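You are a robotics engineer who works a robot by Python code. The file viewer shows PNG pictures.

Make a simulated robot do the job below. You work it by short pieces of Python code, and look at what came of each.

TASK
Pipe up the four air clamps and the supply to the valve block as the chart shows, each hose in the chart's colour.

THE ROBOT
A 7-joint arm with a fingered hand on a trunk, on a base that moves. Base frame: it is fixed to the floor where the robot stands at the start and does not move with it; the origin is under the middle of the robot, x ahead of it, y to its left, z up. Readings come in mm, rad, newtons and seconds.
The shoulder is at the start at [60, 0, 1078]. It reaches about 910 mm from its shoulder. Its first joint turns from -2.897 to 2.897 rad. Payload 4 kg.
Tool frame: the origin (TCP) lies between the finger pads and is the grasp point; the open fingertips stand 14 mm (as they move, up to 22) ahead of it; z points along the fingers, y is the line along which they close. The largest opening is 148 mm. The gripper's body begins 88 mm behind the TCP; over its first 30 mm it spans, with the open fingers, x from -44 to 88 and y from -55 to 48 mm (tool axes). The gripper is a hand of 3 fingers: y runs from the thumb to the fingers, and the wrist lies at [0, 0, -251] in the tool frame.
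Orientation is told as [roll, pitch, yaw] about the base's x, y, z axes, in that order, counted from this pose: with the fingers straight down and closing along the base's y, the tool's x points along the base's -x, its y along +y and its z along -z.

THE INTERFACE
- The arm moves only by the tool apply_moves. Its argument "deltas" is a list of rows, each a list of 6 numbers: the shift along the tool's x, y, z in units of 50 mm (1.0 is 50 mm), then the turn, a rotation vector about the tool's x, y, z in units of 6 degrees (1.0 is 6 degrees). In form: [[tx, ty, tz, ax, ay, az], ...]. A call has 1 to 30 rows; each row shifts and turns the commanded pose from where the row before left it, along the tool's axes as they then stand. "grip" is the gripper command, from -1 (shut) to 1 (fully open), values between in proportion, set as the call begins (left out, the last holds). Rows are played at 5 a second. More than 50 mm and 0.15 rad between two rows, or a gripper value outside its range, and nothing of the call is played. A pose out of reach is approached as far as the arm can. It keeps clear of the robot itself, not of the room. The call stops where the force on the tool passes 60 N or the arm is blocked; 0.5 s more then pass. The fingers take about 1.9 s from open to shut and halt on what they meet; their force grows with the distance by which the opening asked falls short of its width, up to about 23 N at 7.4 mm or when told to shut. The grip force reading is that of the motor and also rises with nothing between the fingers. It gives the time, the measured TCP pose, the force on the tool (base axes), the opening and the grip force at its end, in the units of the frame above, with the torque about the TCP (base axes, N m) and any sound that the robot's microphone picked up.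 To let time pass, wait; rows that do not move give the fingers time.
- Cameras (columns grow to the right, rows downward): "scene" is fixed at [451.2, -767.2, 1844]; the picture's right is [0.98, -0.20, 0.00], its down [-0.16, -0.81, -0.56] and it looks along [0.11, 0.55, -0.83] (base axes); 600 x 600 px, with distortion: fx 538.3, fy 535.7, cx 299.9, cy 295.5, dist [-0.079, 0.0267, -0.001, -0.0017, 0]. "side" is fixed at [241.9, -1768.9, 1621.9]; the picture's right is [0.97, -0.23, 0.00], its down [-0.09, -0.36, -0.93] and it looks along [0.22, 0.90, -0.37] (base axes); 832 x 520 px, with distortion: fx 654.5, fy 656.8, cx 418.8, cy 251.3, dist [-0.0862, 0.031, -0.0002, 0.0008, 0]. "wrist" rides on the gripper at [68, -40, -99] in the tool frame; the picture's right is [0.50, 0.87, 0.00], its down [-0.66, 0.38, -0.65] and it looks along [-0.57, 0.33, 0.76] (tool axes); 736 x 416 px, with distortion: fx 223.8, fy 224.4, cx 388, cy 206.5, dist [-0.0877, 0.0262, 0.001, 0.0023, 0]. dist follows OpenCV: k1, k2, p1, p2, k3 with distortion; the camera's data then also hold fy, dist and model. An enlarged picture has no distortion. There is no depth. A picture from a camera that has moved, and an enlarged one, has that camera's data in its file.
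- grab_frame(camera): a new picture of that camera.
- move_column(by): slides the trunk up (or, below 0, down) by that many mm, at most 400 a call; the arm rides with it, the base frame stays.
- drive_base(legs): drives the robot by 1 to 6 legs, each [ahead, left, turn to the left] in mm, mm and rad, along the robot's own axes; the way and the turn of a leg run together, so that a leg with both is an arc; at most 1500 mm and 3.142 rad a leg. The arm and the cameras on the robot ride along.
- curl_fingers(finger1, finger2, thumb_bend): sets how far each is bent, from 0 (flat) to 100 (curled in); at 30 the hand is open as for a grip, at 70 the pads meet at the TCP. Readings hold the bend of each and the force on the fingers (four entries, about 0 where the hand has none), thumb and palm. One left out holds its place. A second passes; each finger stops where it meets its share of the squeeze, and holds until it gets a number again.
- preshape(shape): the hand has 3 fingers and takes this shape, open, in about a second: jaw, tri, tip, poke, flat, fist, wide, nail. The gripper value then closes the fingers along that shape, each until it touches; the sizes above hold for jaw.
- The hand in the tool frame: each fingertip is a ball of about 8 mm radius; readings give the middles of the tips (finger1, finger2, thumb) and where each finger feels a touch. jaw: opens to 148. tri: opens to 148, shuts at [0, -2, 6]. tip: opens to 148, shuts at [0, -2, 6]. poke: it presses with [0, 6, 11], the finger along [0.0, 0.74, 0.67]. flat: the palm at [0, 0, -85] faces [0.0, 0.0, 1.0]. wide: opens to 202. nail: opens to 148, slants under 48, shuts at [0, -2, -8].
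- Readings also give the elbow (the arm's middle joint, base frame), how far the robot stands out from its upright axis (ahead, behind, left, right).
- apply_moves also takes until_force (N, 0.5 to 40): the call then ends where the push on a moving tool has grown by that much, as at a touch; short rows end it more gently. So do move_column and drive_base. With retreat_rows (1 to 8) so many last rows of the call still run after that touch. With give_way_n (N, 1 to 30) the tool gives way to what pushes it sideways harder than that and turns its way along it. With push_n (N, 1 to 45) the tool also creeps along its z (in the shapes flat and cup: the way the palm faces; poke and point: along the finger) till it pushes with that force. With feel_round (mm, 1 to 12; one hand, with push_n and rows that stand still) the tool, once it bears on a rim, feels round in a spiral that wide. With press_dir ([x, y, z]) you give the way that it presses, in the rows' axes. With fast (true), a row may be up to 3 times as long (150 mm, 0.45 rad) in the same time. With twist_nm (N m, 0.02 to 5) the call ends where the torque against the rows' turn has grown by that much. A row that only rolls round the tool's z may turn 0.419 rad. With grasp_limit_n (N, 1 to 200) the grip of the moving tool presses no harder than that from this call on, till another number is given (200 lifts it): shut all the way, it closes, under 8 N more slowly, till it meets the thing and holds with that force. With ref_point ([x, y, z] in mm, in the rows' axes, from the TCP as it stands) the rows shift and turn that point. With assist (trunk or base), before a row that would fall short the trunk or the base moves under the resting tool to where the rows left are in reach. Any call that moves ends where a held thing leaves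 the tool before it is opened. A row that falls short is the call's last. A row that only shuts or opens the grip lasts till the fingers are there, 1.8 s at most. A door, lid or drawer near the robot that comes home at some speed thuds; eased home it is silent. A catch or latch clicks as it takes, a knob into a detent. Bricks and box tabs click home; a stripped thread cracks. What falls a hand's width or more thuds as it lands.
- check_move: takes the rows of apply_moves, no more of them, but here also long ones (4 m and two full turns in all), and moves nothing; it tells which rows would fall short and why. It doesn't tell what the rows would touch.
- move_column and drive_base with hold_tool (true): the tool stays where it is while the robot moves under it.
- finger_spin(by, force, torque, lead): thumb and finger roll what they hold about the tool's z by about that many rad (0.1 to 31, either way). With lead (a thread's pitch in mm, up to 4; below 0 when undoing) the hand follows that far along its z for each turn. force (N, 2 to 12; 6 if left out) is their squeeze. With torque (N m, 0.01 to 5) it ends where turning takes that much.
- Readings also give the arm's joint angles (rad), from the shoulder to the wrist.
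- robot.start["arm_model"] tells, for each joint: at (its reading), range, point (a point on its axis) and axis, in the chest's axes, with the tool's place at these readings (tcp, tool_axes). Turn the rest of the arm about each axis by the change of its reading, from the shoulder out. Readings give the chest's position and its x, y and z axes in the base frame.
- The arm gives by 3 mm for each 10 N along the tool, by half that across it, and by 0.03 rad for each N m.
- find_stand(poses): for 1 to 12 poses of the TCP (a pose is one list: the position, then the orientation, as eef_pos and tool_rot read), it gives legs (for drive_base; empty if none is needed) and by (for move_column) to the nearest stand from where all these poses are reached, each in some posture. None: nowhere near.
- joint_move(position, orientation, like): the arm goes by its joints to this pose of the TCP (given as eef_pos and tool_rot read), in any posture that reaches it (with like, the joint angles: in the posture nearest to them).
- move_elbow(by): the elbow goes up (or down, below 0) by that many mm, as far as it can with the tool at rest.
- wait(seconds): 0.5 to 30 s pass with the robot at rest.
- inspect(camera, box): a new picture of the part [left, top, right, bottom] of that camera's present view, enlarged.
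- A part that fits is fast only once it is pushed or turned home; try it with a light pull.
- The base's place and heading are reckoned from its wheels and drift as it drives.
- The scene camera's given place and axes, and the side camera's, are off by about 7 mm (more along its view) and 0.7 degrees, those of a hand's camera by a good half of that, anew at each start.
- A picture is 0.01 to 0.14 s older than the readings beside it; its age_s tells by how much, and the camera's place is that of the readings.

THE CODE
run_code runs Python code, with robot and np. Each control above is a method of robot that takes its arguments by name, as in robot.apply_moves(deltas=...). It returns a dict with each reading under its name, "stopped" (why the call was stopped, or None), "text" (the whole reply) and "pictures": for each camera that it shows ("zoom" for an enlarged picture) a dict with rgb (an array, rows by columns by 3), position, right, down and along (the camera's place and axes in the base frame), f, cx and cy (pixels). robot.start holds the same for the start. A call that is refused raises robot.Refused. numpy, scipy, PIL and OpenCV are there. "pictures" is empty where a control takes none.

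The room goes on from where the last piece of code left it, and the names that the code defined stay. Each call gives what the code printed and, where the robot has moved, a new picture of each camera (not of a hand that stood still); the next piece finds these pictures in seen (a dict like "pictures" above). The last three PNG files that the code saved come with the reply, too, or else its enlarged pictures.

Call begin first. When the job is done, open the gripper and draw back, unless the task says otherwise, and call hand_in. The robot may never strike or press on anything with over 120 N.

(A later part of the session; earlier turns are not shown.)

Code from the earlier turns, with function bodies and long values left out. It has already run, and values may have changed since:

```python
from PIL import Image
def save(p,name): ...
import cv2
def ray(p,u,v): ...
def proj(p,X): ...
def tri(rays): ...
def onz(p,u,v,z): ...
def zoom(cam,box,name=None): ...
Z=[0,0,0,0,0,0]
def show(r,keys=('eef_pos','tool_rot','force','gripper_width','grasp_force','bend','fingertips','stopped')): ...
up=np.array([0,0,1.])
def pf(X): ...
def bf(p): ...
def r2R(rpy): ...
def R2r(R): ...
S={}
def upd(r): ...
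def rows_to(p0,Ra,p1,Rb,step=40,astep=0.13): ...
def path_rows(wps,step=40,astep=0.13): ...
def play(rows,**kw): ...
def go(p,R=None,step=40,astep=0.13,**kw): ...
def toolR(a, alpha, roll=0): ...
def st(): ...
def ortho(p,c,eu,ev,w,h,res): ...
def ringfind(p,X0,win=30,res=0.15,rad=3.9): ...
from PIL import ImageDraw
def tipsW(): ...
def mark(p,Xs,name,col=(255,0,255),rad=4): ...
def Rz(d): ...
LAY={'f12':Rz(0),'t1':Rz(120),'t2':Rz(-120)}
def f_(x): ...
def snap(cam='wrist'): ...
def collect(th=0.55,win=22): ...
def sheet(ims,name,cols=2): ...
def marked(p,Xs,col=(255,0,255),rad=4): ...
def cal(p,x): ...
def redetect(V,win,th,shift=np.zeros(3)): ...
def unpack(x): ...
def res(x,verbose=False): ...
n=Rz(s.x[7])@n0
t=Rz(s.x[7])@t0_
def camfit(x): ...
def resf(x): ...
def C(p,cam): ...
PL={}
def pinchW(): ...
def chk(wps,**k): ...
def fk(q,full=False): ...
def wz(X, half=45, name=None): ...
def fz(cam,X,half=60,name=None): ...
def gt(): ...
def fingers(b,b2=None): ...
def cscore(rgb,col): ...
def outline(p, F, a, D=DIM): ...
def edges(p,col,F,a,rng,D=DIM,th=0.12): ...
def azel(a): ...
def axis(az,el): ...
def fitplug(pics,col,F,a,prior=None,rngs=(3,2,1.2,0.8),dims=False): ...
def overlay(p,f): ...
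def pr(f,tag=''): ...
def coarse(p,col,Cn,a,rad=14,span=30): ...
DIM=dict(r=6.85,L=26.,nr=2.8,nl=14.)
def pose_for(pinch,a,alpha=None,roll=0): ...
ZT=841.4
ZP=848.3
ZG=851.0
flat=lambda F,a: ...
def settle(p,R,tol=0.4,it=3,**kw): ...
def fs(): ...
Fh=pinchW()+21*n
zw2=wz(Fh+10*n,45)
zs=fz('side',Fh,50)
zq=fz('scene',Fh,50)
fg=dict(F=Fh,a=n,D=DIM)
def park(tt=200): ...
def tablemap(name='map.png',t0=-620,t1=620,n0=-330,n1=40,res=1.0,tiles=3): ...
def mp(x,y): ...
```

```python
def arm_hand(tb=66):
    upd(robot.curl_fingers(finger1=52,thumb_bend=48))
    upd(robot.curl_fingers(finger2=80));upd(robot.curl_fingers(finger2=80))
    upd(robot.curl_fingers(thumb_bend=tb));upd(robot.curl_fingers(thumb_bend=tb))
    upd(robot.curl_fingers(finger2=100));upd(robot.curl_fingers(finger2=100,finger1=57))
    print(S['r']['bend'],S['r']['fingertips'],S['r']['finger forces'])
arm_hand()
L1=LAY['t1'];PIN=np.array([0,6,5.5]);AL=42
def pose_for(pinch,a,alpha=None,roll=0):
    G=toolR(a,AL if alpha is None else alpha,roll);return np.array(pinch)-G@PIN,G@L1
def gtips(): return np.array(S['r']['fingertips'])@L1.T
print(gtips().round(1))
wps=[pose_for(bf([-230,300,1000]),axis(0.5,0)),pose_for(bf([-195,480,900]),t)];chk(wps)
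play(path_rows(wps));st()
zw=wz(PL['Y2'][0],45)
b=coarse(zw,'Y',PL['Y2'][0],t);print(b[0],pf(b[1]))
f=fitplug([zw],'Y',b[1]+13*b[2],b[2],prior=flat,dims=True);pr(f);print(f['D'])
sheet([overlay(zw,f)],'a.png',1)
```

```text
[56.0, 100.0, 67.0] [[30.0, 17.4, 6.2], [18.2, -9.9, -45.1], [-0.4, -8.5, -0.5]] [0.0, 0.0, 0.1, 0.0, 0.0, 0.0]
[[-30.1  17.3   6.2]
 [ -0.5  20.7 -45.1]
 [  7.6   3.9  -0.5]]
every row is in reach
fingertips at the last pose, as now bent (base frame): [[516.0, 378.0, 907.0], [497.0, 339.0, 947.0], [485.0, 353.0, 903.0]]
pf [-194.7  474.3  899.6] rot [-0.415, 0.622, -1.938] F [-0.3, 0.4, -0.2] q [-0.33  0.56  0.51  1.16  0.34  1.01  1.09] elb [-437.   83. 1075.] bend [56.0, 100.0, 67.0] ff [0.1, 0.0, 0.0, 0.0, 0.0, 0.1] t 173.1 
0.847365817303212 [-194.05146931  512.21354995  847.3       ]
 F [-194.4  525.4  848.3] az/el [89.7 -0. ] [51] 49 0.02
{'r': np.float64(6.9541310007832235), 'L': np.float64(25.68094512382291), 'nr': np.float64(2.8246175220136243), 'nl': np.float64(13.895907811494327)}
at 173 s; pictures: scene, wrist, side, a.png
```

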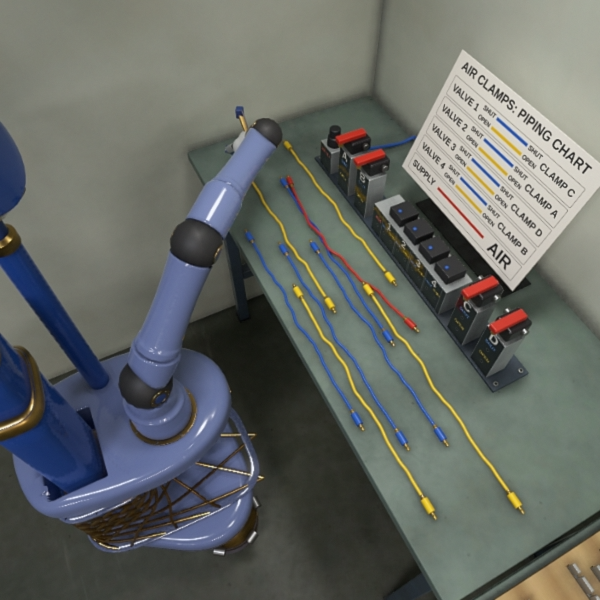

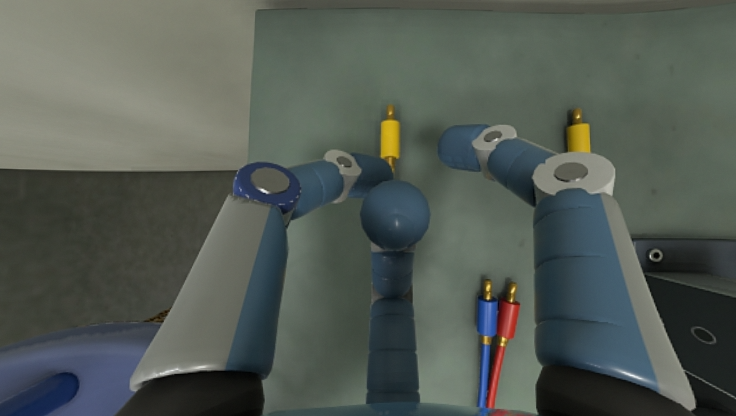

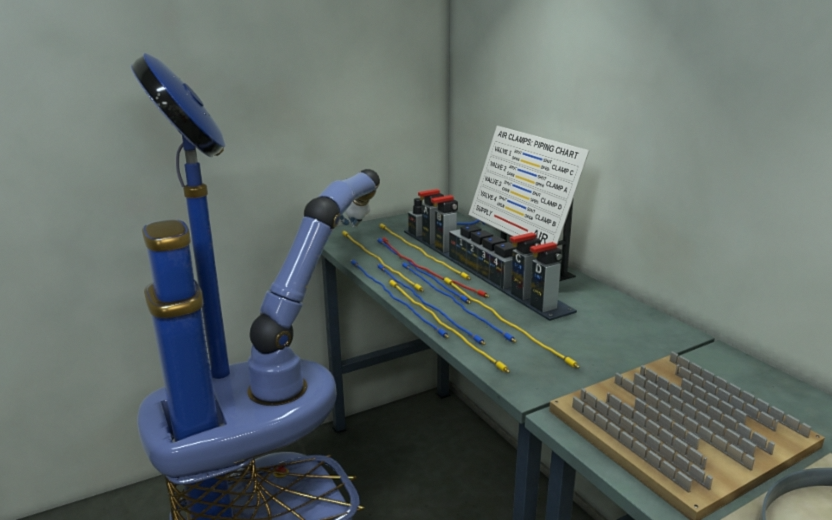

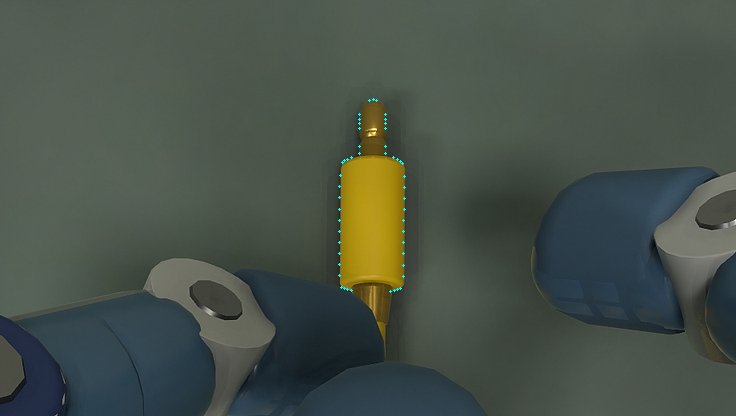

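```python
wc=C(seen['wrist'],'wrist')
def knuckle(uv,fin,off):
    o,d=ray(wc,*uv);o=S['R'].T@(o-S['p']);d=S['R'].T@d
    rad={'t':np.array([0,-1.,0]),'f1':np.array([.866,.5,0])}[fin];nn={'t':np.array([1.,0,0]),'f1':np.array([.5,-.866,0])}[fin]
    X=o+d*(off-o@nn)/(d@nn);return round(X@rad,1),round(X[2],1)
print('thumb DIP',knuckle((343,160),'t',9),'PIP',knuckle((268,180),'t',10));print('f1 DIP',knuckle((497,134),'f1',9),'PIP',knuckle((572,172),'f1',10))
def arm_hand(g=-0.75):
    upd(robot.curl_fingers(finger1=55,thumb_bend=50));upd(robot.curl_fingers(finger2=55));upd(robot.curl_fingers(finger2=55))
    upd(robot.apply_moves(deltas=[Z]*5,grip=g));print(gtips().round(1).tolist())
    upd(robot.curl_fingers(finger1=57))
    upd(robot.curl_fingers(finger2=100));upd(robot.curl_fingers(finger2=100))
    print(S['r']['bend'],gtips().round(1).tolist(),S['r']['finger forces'])
go(S['p']+up*30)
arm_hand()
```

```text
thumb DIP (np.float64(27.9), np.float64(-14.7)) PIP (np.float64(45.7), np.float64(-42.8))
f1 DIP (np.float64(49.3), np.float64(-13.3)) PIP (np.float64(56.2), np.float64(-45.9))
[[-15.7, 8.4, 5.7], [1.0, -16.2, 6.1], [14.3, 9.2, 6.3]]
[56.0, 100.0, 35.0] [[-29.0, 16.0, 6.1], [0.0, 20.8, -45.7], [15.3, 8.8, 5.6]] [0.0, 0.0, 0.0, 0.0, 0.1, 0.1]
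at 183 s; pictures: scene, wrist, side
```

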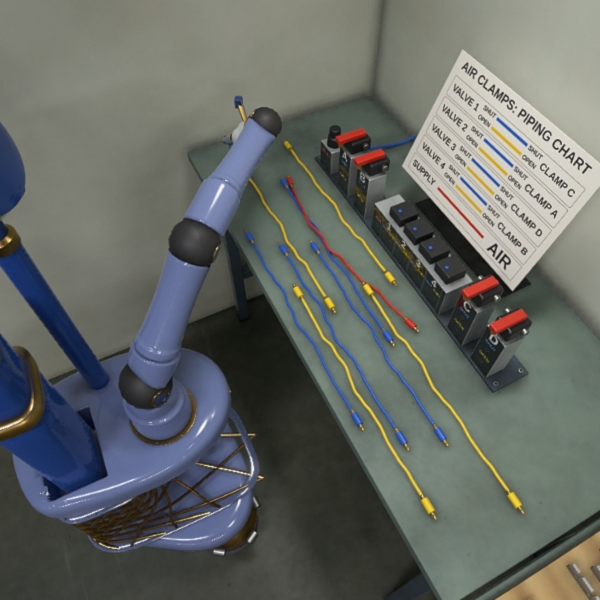

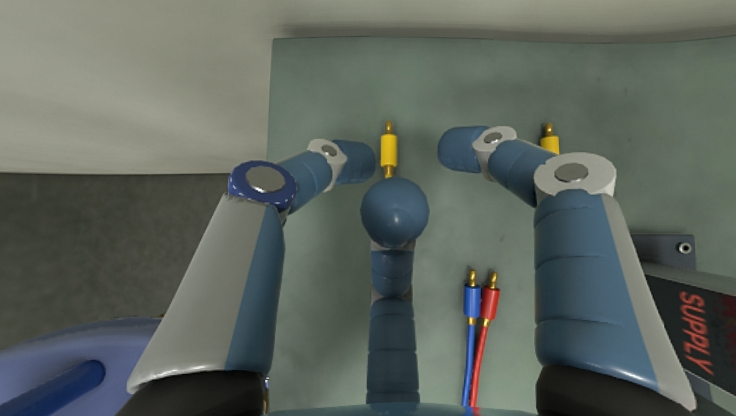

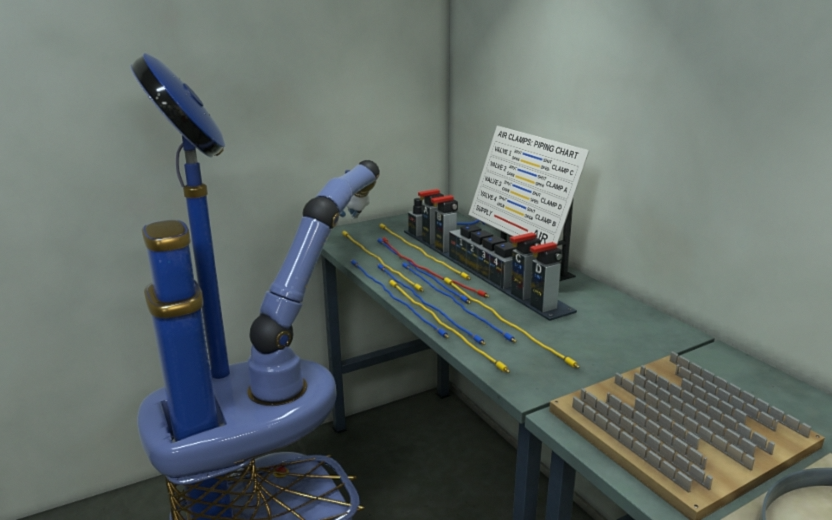

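```python
arm_hand(-0.85)
def fs():
    r=S['r'];g=gtips();tc=r.get('touch');tc=[None if x is None else (L1@np.array(x)).round(1).tolist() for x in tc] if tc else None
    print('G tips f1,th',g[0].round(1),g[2].round(1),'ff',r['finger forces'][:3],r['finger forces'][4],'touch',tc)
go(*pose_for(f['F']-25*f['a']+up*25,f['a']))
zw=wz(f['F']-10*f['a'],30);f=fitplug([zw],'Y',f['F'],f['a'],prior=flat);pr(f)
GB=14;sx=gtips()[2][0]
g=f['F']-GB*f['a']+np.cross(up,f['a'])*(15.5-sx);g[2]=ZG+0.3
go(*pose_for(g+up*5,f['a']),step=10);print(settle(*pose_for(g,f['a'])));st();print(pf(tipsW()).round(1))
zw2=wz(f['F']-10*f['a'],30);f2=fitplug([zw2],'Y',f['F'],f['a'],prior=flat);pr(f2)
sheet([overlay(zw,f),overlay(zw2,f2)],'a.png',1)
```

```text
[[-11.1, 7.6, 6.0], [0.7, -12.3, 6.5], [11.3, 6.5, 6.1]]
[56.0, 98.0, 69.0] [[-29.2, 16.3, 5.6], [0.2, 22.2, -41.2], [12.8, 7.0, 6.3]] [0.0, 0.0, 0.0, 0.0, 0.0, 0.1]
 F [-193.1  525.6  848.3] az/el [89.8 -0. ] [46] 44 0.03
0.6818290504791653
pf [-195.8  503.3  852. ] rot [-0.422, 0.619, -1.948] F [-0.8, -0.8, -0.1] q [-0.38  0.62  0.5   1.2   0.33  0.9   1.09] elb [-426.  104. 1061.] bend [56.0, 100.0, 35.0] ff [0.0, 0.1, 0.0, 0.0, 0.0, 0.0] t 195.4 
[[-166.4  518.9  858.8]
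 [-197.1  488.7  899.8]
 [-208.5  512.8  852. ]]
 F [-193.3  524.9  848.3] az/el [89.4 -0. ] [39] 31 0.06
at 195 s; pictures: scene, wrist, side, a.png
```

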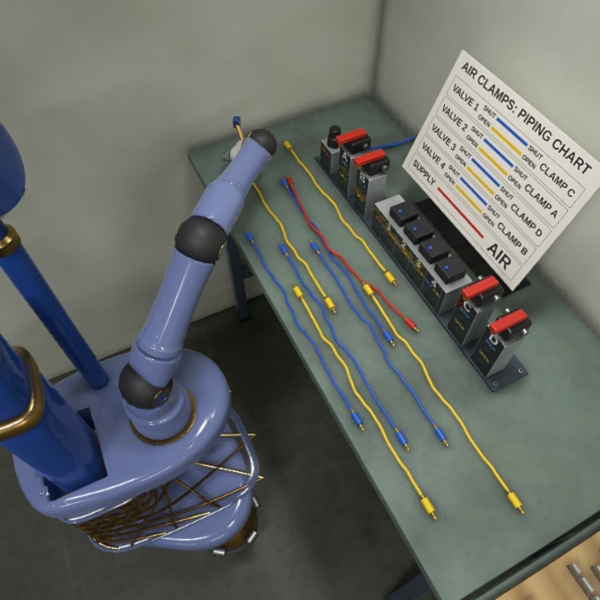

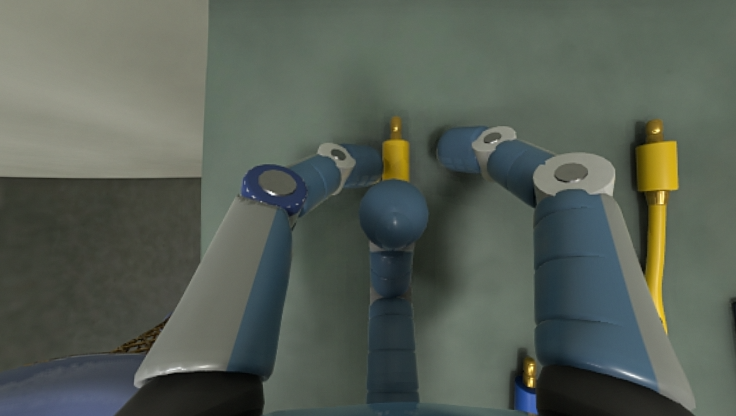

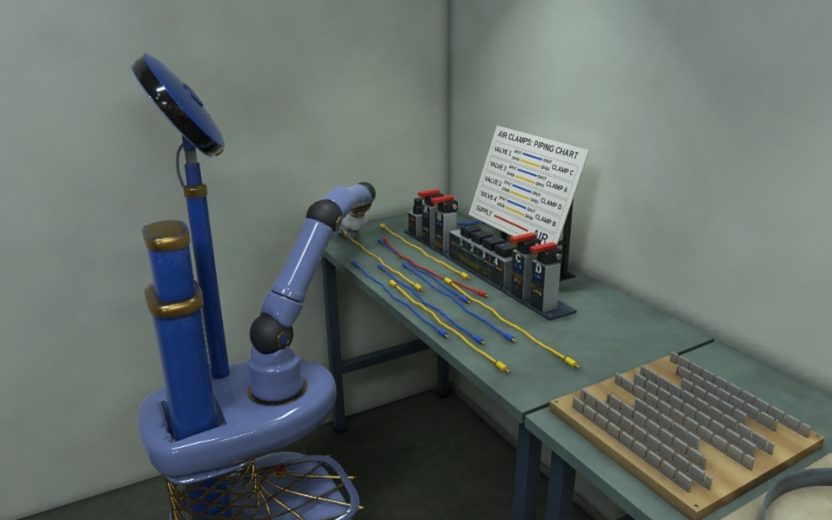

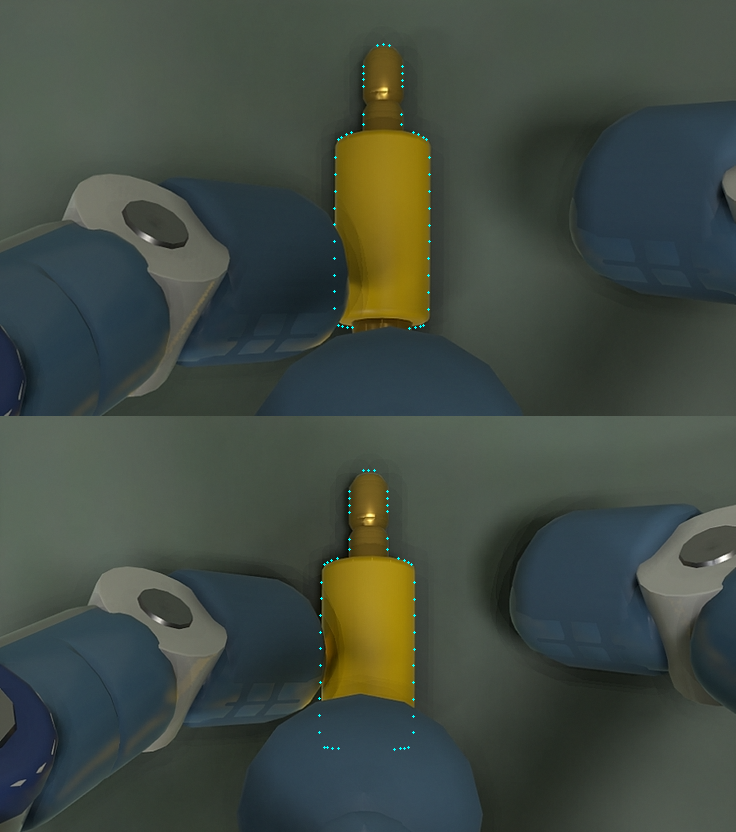

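```python
def Gm(): return S['R']@L1.T
HELD={}
def inhand(col,F=None,a=None,rngs=(2.5,1.5,1,0.7),show_=True):
    G=Gm()
    if F is None: F=S['p']+G@HELD['F'];a=G@HELD['a']
    z=wz(F-3*a,28);g=gtips();c=S['p']+G@(0.5*(g[0]+g[2]));uu=np.cross(G[:,0],a)
    f=fitplug([z],col,F,a,prior=lambda F,a:[((c-F)-a*((c-F)@a))@uu*0.05],rngs=rngs)
    HELD.update(F=G.T@(f['F']-S['p']),a=G.T@f['a'],col=col,z=z,f=f)
    if show_:
        a_=HELD['a'];d=0.5*(g[0]+g[2])-HELD['F'];uu=np.cross(a_,[1,0,0])*1;uu/=np.linalg.norm(uu)
        print('held: yaw %.1f alpha %.1f | pinch behind front %.1f, side %.1f, above axis %.1f'%(np.degrees(np.arcsin(a_[0])),np.degrees(np.arctan2(a_[2],a_[1])),-d@a_,d@np.cross(uu,a_),d@uu),'| Fg',HELD['F'].round(1),f['inl'],round(f['med'],2))
    return f
ims=[]
inhand('Y',f2['F'],f2['a'])
for b in [65,70,75,82]:
    upd(robot.curl_fingers(finger1=b));upd(robot.wait(seconds=0.5));print(b,S['r']['bend'],S['r']['mean force']);fs();inhand('Y');ims.append(overlay(HELD['z'],HELD['f']))
sheet(ims,'a.png')
```

```text
held: yaw -0.3 alpha 44.1 | pinch behind front 9.6, side -5.8, above axis 7.9 | Fg [-2.5 13.  18.3] 33 0.04
65 [65.0, 100.0, 35.0] [-0.12, 0.57, 0.66]
G tips f1,th [-15.6   9.1   6.1] [12.8  7.   6.3] ff [0.2, 0.1, 0.0] 0.1 touch None
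held: yaw 0.0 alpha 42.5 | pinch behind front 13.1, side 1.1, above axis 7.5 | Fg [-2.5 12.7 20.6] 33 0.07
70 [66.0, 100.0, 35.0] [1.24, 0.66, 3.3]
G tips f1,th [-10.5   6.5   9.6] [12.8  7.7  5.7] ff [4.7, 0.1, 0.0] 2.9 touch [[-5.3, 5.1, 9.9], None, [8.1, 5.5, 8.9]]
held: yaw -4.3 alpha 28.3 | pinch behind front 12.4, side 2.5, above axis 1.3 | Fg [-2.2 17.2 14.5] 7 0.07
75 [66.0, 100.0, 35.0] [0.86, 0.4, 2.62]
G tips f1,th [-10.5   6.5   9.6] [12.8  7.7  5.7] ff [4.1, 0.0, 0.0] 3.2 touch [[-5.8, 5.5, 9.0], None, [8.2, 5.9, 8.2]]
held: yaw -9.0 alpha -9.1 | pinch behind front 7.0, side 2.8, above axis 7.1 | Fg [-2.7 14.6 13.6] 5 0.5
82 [68.0, 100.0, 35.0] [0.2, 0.01, 2.95]
G tips f1,th [-10.8   5.4   6.3] [13.1  7.9  6.7] ff [4.8, 0.0, 0.0] 4.4 touch [[-4.0, 4.7, 8.8], None, [8.6, 5.7, 8.1]]
held: yaw 1.1 alpha -17.1 | pinch behind front 9.2, side 2.2, above axis 6.4 | Fg [-0.8 17.4 10. ] 12 0.09
at 201 s; pictures: scene, wrist, side, a.png
```

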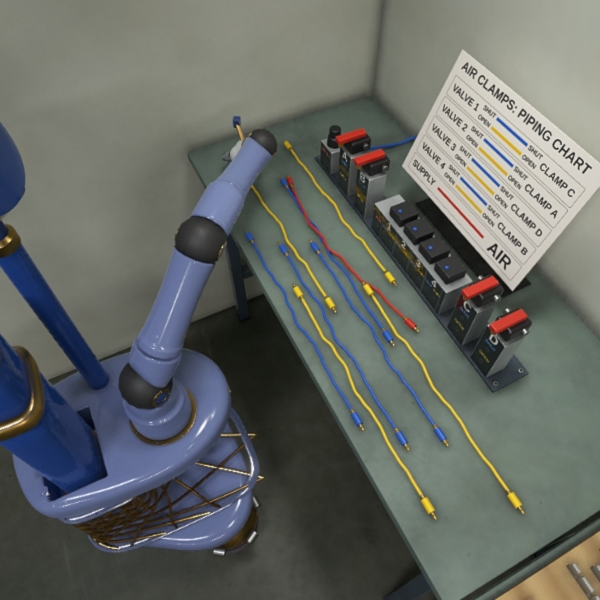

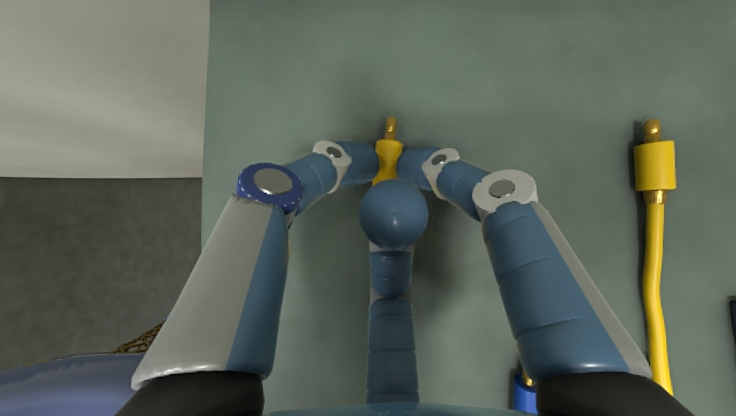

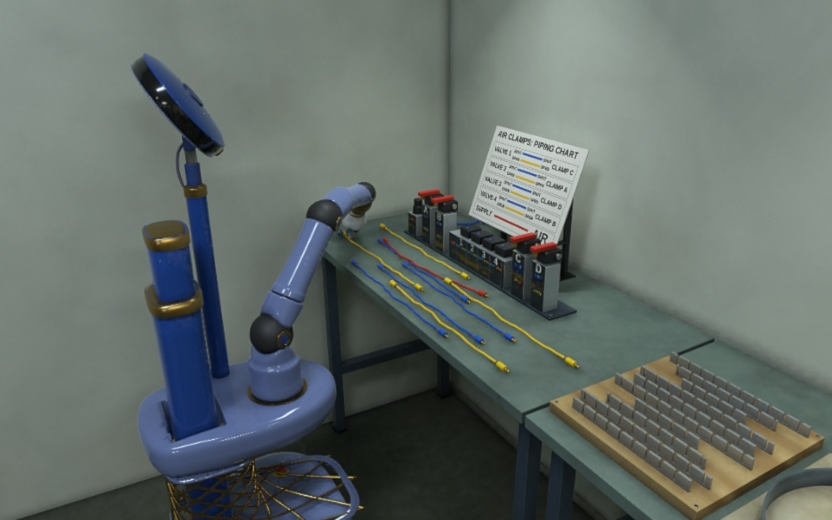

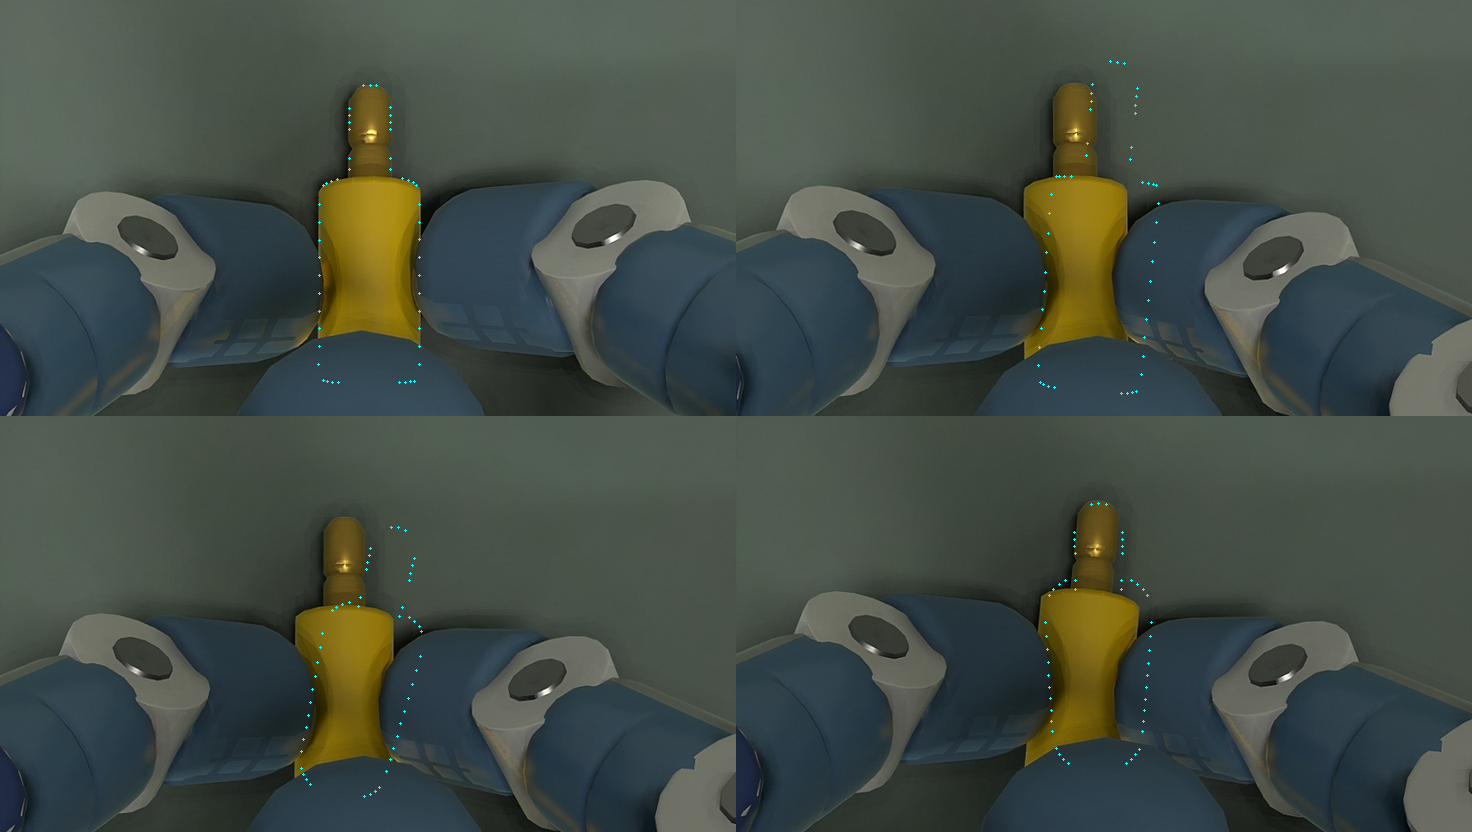

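```python
def coarse2(p,col,F,a,s_,rad=8,span=24):
    u_=np.cross(a,s_);im,X=ortho(p,F,a,s_,2*rad+60,2*rad+40,0.25);ms=(cscore(im,col)>0.3);mn=cscore(im,'N')>0.25;bad=(im==[255,0,255]).all(2)
    m=((ms|mn)&~bad).astype(np.float32);v=p['position']-F;best=None
    for dz in np.arange(-span,span+1,3):
        aa=np.cos(np.radians(dz))*a+np.sin(np.radians(dz))*s_;ss=np.cross(u_,aa);T=np.zeros((161,241),np.uint8)
        for (s0,s1,r) in ((-26,0,6.9),(0,13.5,2.8)):
            pts=[]
            for s2 in (s0,s1):
                for th in np.linspace(0,6.283,20):
                    q=aa*s2+r*(np.cos(th)*ss+np.sin(th)*u_);q=q-v*(q@u_)/(v@u_);pts.append([q@a,q@s_])
            cv2.fillConvexPoly(T,cv2.convexHull(np.round(np.array(pts)*4+[120,80]).astype(np.int32)),1)
        T2=(T-1.0*(cv2.dilate(T,np.ones((15,15),np.uint8))-T)).astype(np.float32);T2[:,:40]=0;T2[:,120:]*=2
        cc=cv2.matchTemplate(m,T2,cv2.TM_CCORR)/T2[T2>0].sum();i,j=np.unravel_index(cc.argmax(),cc.shape)
        if best is None or cc[i,j]>best[0]: best=(cc[i,j],X[i+80,j+120],aa)
    return best
def outline(p,F,a,D=DIM):
    v=p['position']-F;vp=v-a*(v@a);d=np.linalg.norm(vp);e1=vp/d;e2=np.cross(a,e1);P=[];N=[];K=[]
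    def side(r,ss,kind):
        c=r/d;sn=np.sqrt(1-c*c)
        for sg in (1,-1):
            for s_ in ss: nn=c*e1+sg*sn*e2;P.append(F+a*s_+r*nn);N.append(nn);K.append(kind)
    side(D['r'],[-24,-23,-22,-21,-4.5,-3.5,-2.5,-1.5] if p.get('held') else np.linspace(-D['L']+2,-2,10),0)
    side(D['nr'],[1.5,2.5,3.5,7.5,8.5,9.5,10.5,11.5],1)
    for s_,sg in ((0,1),(-D['L'],-1)):
        if sg<0 and p.get('held'): continue
        vis=(v-a*s_)@a*sg>0
        for th in np.radians([-70,-60,-50,-40,-32,32,40,50,60,70]):
            nn=(-1 if vis else 1)*np.cos(th)*e1+np.sin(th)*e2;P.append(F+a*s_+(D['r']-0.15)*nn);N.append(a*sg+0.0*nn);K.append(2)
    vis=(v-a*D['nl'])@a>0
    for th in np.radians([-30,0,30]):
        nn=(-1 if vis else 1)*np.cos(th)*e1+np.sin(th)*e2;P.append(F+a*D['nl']+1.7*nn);N.append(a);K.append(3)
    return np.array(P),np.array(N),np.array(K)
def inhand(col,show_=True,extra=[]):
    G=Gm();g=gtips();c=S['p']+G@(0.5*(g[0]+g[2]));al=np.radians(HELD.get('al',AL));a=G@[0,np.cos(al),np.sin(al)];uu=np.cross(a,G[:,0])
    F=c+13*a-2.5*uu;z=wz(F-3*a,28);z['held']=1
    b=coarse2(z,col,F,a,G[:,0])
    f=fitplug([z]+extra,col,b[1],b[2],prior=lambda F,a_:[(((c-F)-a_*((c-F)@a_))@uu-2.5)*0.1,(a_@uu)*2],rngs=(1.5,1,0.7,0.5))
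    HELD.update(F=G.T@(f['F']-S['p']),a=G.T@f['a'],col=col,z=z,f=f,score=b[0])
    a_=HELD['a'];d=0.5*(g[0]+g[2])-HELD['F'];u2=np.cross(a_,[1,0,0])*1;u2/=np.linalg.norm(u2)
    if show_: print('held: yaw %.1f alpha %.1f | pinch behind front %.1f, side %.1f, above axis %.1f'%(np.degrees(np.arcsin(a_[0])),np.degrees(np.arctan2(a_[2],a_[1])),-d@a_,d@np.cross(u2,a_),d@u2),'| Fg',HELD['F'].round(1),round(b[0],2),f['inl'],round(f['med'],2))
    return f
DIM=dict(r=6.95,L=25.8,nr=2.83,nl=13.9)
ims=[]
def rec(col='Y'): fs();inhand(col);ims.append(overlay(HELD['z'],HELD['f'])[40:,168:568])
rec()
go(S['p']+up*12,step=4);upd(robot.wait(seconds=0.5));rec()
upd(robot.wait(seconds=10));rec()
sheet(ims,'a.png',3)
```

```text
G tips f1,th [-10.8   5.4   6.3] [13.1  7.9  6.7] ff [4.8, 0.0, 0.0] 4.4 touch [[-4.0, 4.7, 8.8], None, [8.6, 5.7, 8.1]]
held: yaw -5.0 alpha 43.1 | pinch behind front 13.4, side -0.3, above axis 4.0 | Fg [ 0.3 13.7 18.6] 0.82 36 0.04
STOPPED stopped in row 3: the held thing left the tool; the commanded pose is now the measured one
G tips f1,th [-2.5  2.   3.4] [11.   6.5  6.1] ff [0.0, 0.0, 0.0] 0.1 touch None
held: yaw -3.5 alpha 47.6 | pinch behind front 12.4, side -0.3, above axis 4.5 | Fg [ 3.8  9.3 16.9] 0.39 21 0.06
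G tips f1,th [-2.5  2.   3.4] [11.   6.5  6.1] ff [0.0, 0.0, 0.0] 0.0 touch None
held: yaw -3.5 alpha 47.6 | pinch behind front 12.4, side -0.3, above axis 4.6 | Fg [ 3.8  9.2 17.1] 0.39 22 0.07
at 213 s; pictures: scene, wrist, side, a.png
```

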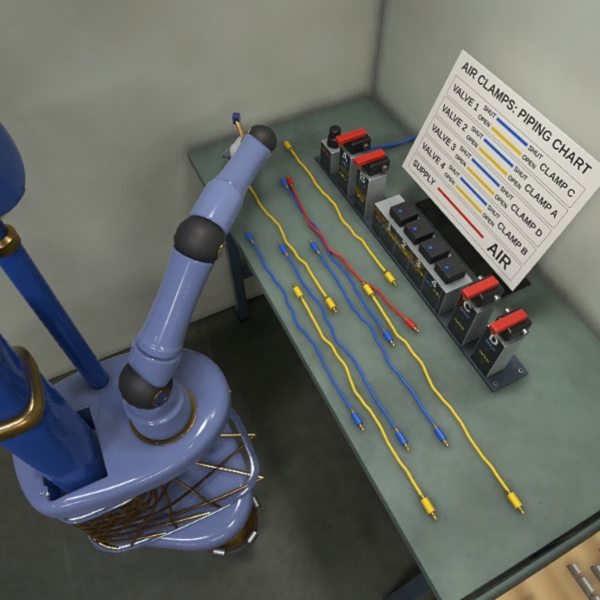

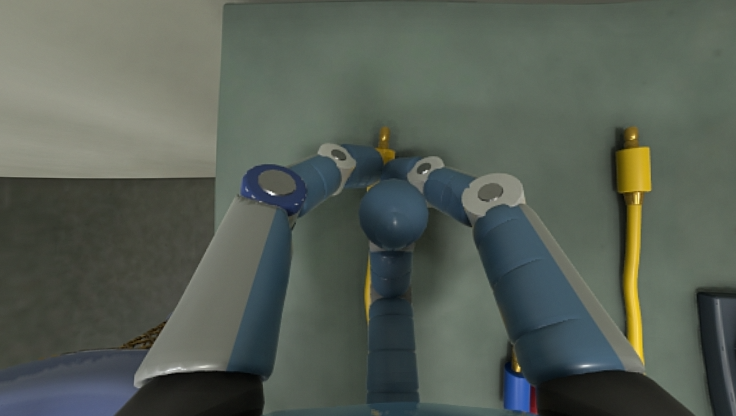

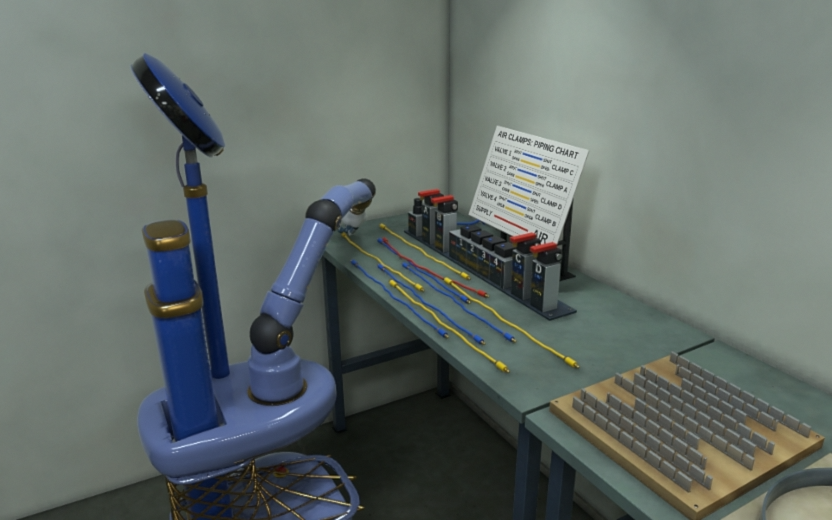

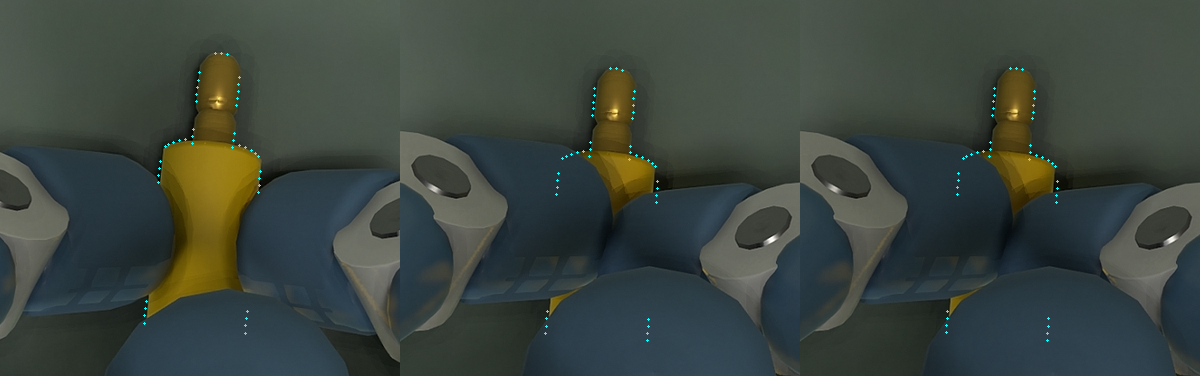

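```python
def f1c(b): return upd(robot.curl_fingers(finger1=b))
f1c(60);go(S['p']+up*15)
def locate(col,Cn,a,rad=14,span=30):
    z=wz(Cn,35);b=coarse(z,col,Cn,a,rad,span);f=fitplug([z],col,b[1]+13*b[2],b[2],prior=flat);f['z']=z;f['score']=b[0];pr(f,'plug %.2f'%b[0]);return f
f=locate('Y',f2['F']-13*f2['a'],f2['a'])
def descend(f,GB=14,press=3.5,gap=15.5):
    sx=gtips()[2][0];g=f['F']-GB*f['a']+np.cross(up,f['a'])*(gap-sx);g[2]=ZG+4
    go(*pose_for(g+up*6,f['a']),step=10);settle(*pose_for(g,f['a']),tol=0.6,it=2)
    r=upd(robot.apply_moves(deltas=path_rows([(S['p']-up*10,None)],step=1.0),until_force=press));upd(robot.wait(seconds=0.5))
    print('down',pf(tipsW()).round(1).tolist(),S['r']['mean force'],(r['stopped'] or 'NO TOUCH')[:20]);fs()
descend(f)
ims=[]
f1c(72);upd(robot.wait(seconds=0.5));print(pf(tipsW()).round(1).tolist(),S['r']['mean force']);rec()
go(S['p']+up*10,step=3);upd(robot.wait(seconds=0.5));rec()
upd(robot.wait(seconds=10));rec()
sheet(ims,'a.png',3)
```

```text
plug 0.35 F [-204.   536.4  848.3] az/el [98. -0.] [16] 11 0.17
down [[-182.9, 530.4, 853.9], [-203.0, 498.8, 897.3], [-215.2, 519.8, 849.7]] [0.23, 0.25, 1.59] stopped in row 9: th
G tips f1,th [-22.9  13.3   6.1] [10.5  6.   5.1] ff [0.0, 0.0, 0.0] 1.4 touch [None, None, [12.6, 0.6, 13.4]]
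[[-194.6, 524.1, 851.3], [-203.7, 498.8, 899.1], [-218.4, 520.4, 851.2]] [0.89, 1.28, 3.57]
G tips f1,th [-11.1   6.9   6.2] [13.   6.6  5.9] ff [5.9, 0.0, 0.0] 3.2 touch [[-7.8, 3.3, 9.3], None, [8.4, 4.5, 5.7]]
held: yaw -53.4 alpha 43.1 | pinch behind front 5.1, side -4.8, above axis 2.6 | Fg [-0.3 10.  12.6] 0.32 4 0.12
STOPPED stopped in row 4: the held thing left the tool; the commanded pose is now the measured one
G tips f1,th [-4.3  0.2  4.5] [10.6  6.2  4.7] ff [1.0, 0.0, 0.0] 0.1 touch [[2.6, -1.6, 2.9], None, None]
Traceback (most recent call last):
  File "code41", line 45, in rec
    def rec(col='Y'): fs();inhand(col);ims.append(overlay(HELD['z'],HELD['f'])[40:,168:568])
                           ~~~~~~^^^^^
  File "code41", line 38, in inhand
    f=fitplug([z]+extra,col,b[1],b[2],prior=lambda F,a_:[(((c-F)-a_*((c-F)@a_))@uu-2.5)*0.1,(a_@uu)*2],rngs=(1.5,1,0.7,0.5))
  File "code28", line 56, in fitplug
    ne=len(rs(x))
           ~~^^^
  File "code28", line 53, in rs
    return np.concatenate(o)
           ~~~~~~~~~~~~~~^^^
ValueError: need at least one array to concatenate
at 224 s; pictures: scene, wrist, side, 291_zoom.png, 300_zoom.png, 304_zoom.png
```

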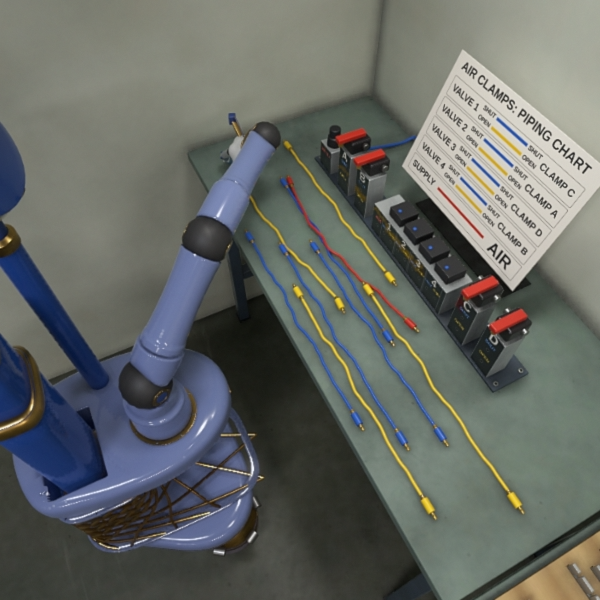

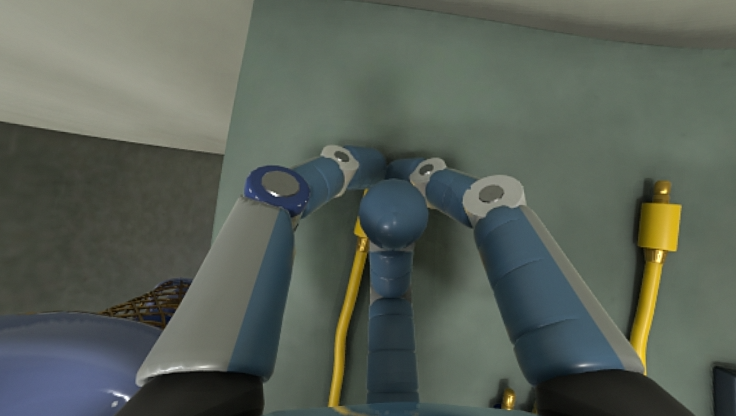

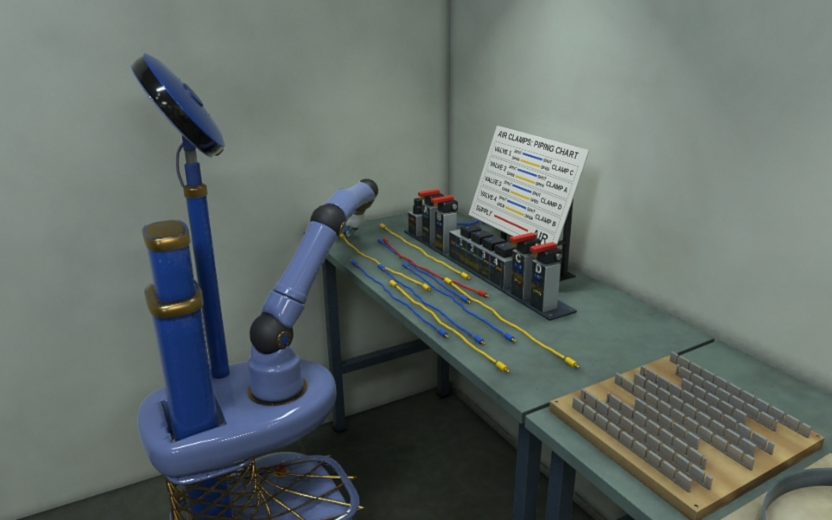

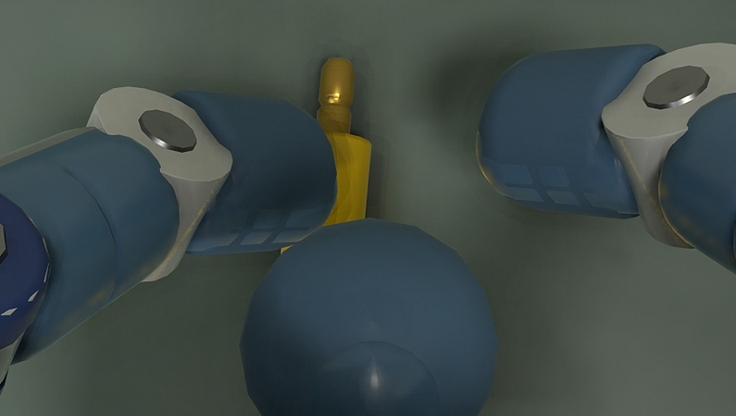

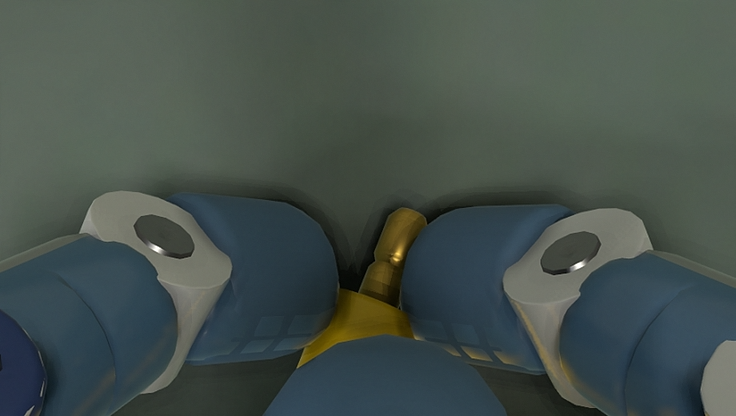

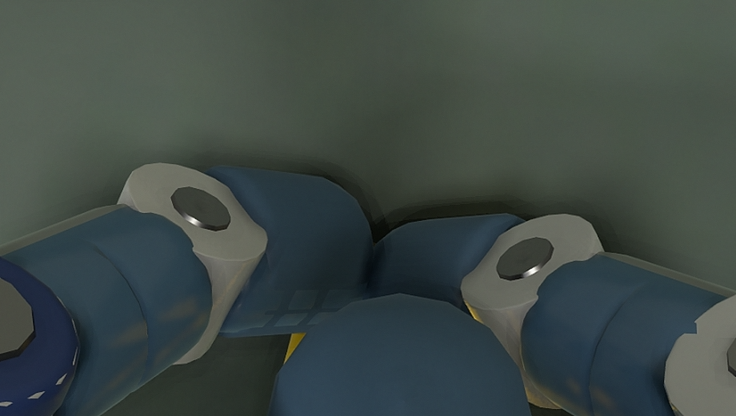

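```python
def view_pose(Cn,a,h=28): 
    s_=np.cross(up,a);return pose_for(Cn*[1,1,0]+up*(ZP+h)-22*a+4*s_,a)
def locate(col,Cn,a,rad=14,span=30,minsc=0.68,mininl=28):
    z=wz(Cn,38);b=coarse(z,col,Cn,a,rad,span);f=fitplug([z],col,b[1]+13*b[2],b[2],prior=flat);f['z']=z;f['score']=b[0];pr(f,'plug %.2f'%b[0]);S['loc']=f
    if b[0]<minsc or f['inl']<mininl:
        Image.fromarray(overlay(z,f)).save('a.png');raise RuntimeError('poor fit')
    return f
f1c(60);go(S['p']+up*25)
Cn=bf([-210,490,ZP]);go(*view_pose(Cn,t))
f=locate('Y',Cn,t,rad=20)
descend(f)
ims=[]
f1c(72);upd(robot.wait(seconds=0.5));print(pf(tipsW()).round(1).tolist(),S['r']['mean force']);rec()
r=go(S['p']+up*10,step=3)
if not r['stopped']:
    upd(robot.wait(seconds=0.5));rec()
    upd(robot.wait(seconds=10));rec()
sheet(ims,'a.png',3)
```

```text
plug 0.82 F [-210.   509.5  848.3] az/el [83.6 -0. ] [53] 52 0.04
down [[-195.0, 499.1, 855.0], [-222.0, 474.2, 898.5], [-228.5, 497.3, 851.3]] [0.1, 0.24, 0.73] stopped in row 10: t
G tips f1,th [-22.5  12.5   5.7] [10.6  6.   4.6] ff [0.0, 0.0, 0.1] 0.5 touch [None, None, [11.8, 1.4, 14.0]]
[[-204.5, 498.6, 850.6], [-221.0, 474.5, 898.8], [-228.5, 499.6, 850.5]] [0.62, -0.14, 2.7]
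G tips f1,th [-12.1   7.8   7.9] [11.8  6.5  6.6] ff [5.0, 0.0, 0.0] 3.5 touch [[-7.2, 7.4, 8.9], None, [6.2, 5.7, 7.0]]
held: yaw -0.9 alpha 42.6 | pinch behind front 10.9, side 0.0, above axis 1.8 | Fg [-0.3 14.  16. ] 0.89 35 0.03
G tips f1,th [-13.6   6.5   7.6] [11.8  6.5  6.6] ff [3.4, 0.1, 0.0] 3.5 touch [[-6.3, 5.4, 9.8], None, [5.9, 4.6, 7.3]]
held: yaw -4.4 alpha 42.1 | pinch behind front 12.3, side -0.4, above axis 2.5 | Fg [-1.4 13.9 17.2] 0.85 36 0.04
G tips f1,th [-13.6   6.5   7.6] [11.8  6.5  6.6] ff [3.4, 0.0, 0.0] 3.6 touch [[-6.3, 5.5, 10.2], None, [6.5, 5.1, 6.5]]
held: yaw -4.4 alpha 42.0 | pinch behind front 12.3, side -0.4, above axis 2.5 | Fg [-1.4 14.  17.2] 0.85 36 0.05
at 245 s; pictures: scene, wrist, side, a.png
```

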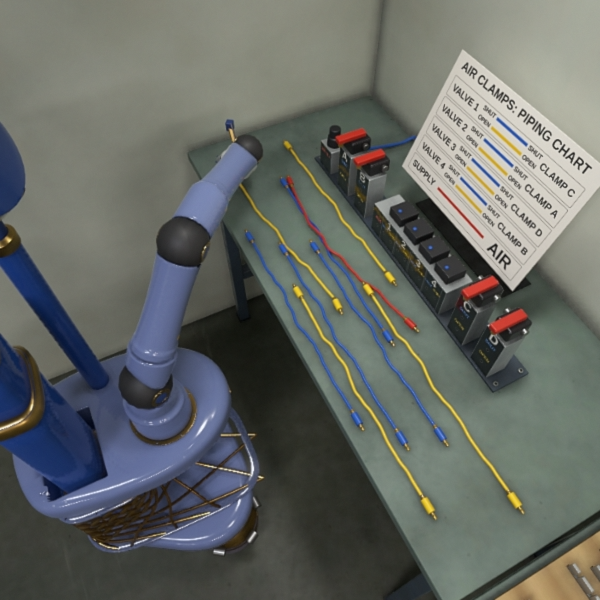

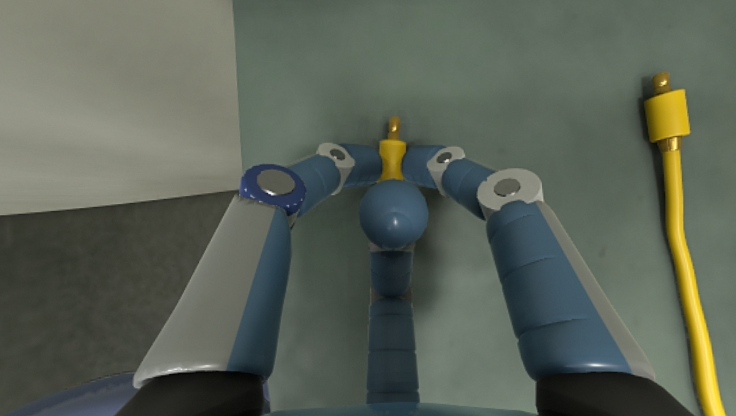

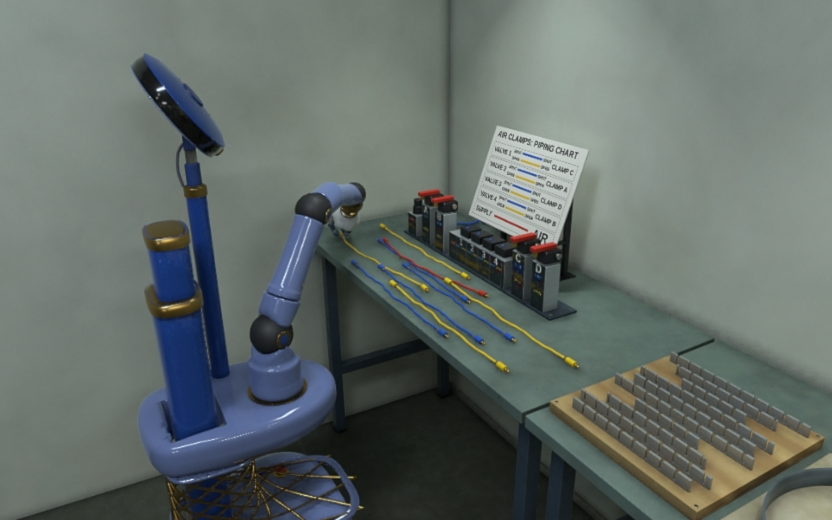

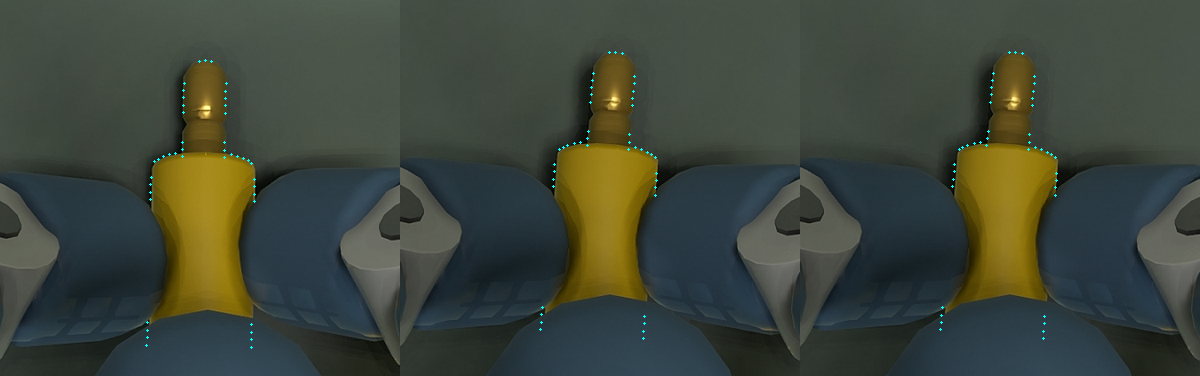

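```python
ims=[]
for b in [72,74,77]:
    f1c(b);upd(robot.wait(seconds=0.5));print(b,S['r']['bend'],S['r']['grasp_force']);rec()
sheet(ims,'a.png',3)
```

```text
72 [73.0, 100.0, 69.0] 0.0
G tips f1,th [-2.6  2.2  3. ] [10.3  5.7  5.6] ff [0.0, 0.1, 0.0] 0.1 touch None
held: yaw 0.2 alpha 45.8 | pinch behind front 14.7, side -0.2, above axis 5.2 | Fg [ 4.1 10.4 18.5] 0.46 31 0.06
74 [73.0, 100.0, 69.0] 0.1
G tips f1,th [-2.2  1.6  2.2] [10.3  5.7  5.6] ff [0.1, 0.0, 0.1] 0.0 touch None
held: yaw -0.1 alpha 45.9 | pinch behind front 15.2, side -0.1, above axis 5.4 | Fg [ 4.1 10.4 18.5] 0.46 31 0.08
77 [78.0, 100.0, 68.0] 0.9
G tips f1,th [ 4.5 -4.1 -5.4] [10.3  5.7  5.6] ff [0.0, 0.0, 0.1] 1.9 touch [None, None, [7.2, 1.5, 4.6]]
held: yaw -7.8 alpha 46.4 | pinch behind front 18.8, side 1.8, above axis 5.2 | Fg [ 3.   9.7 17.1] 0.49 31 0.1
at 250 s; pictures: scene, wrist, side, a.png
```

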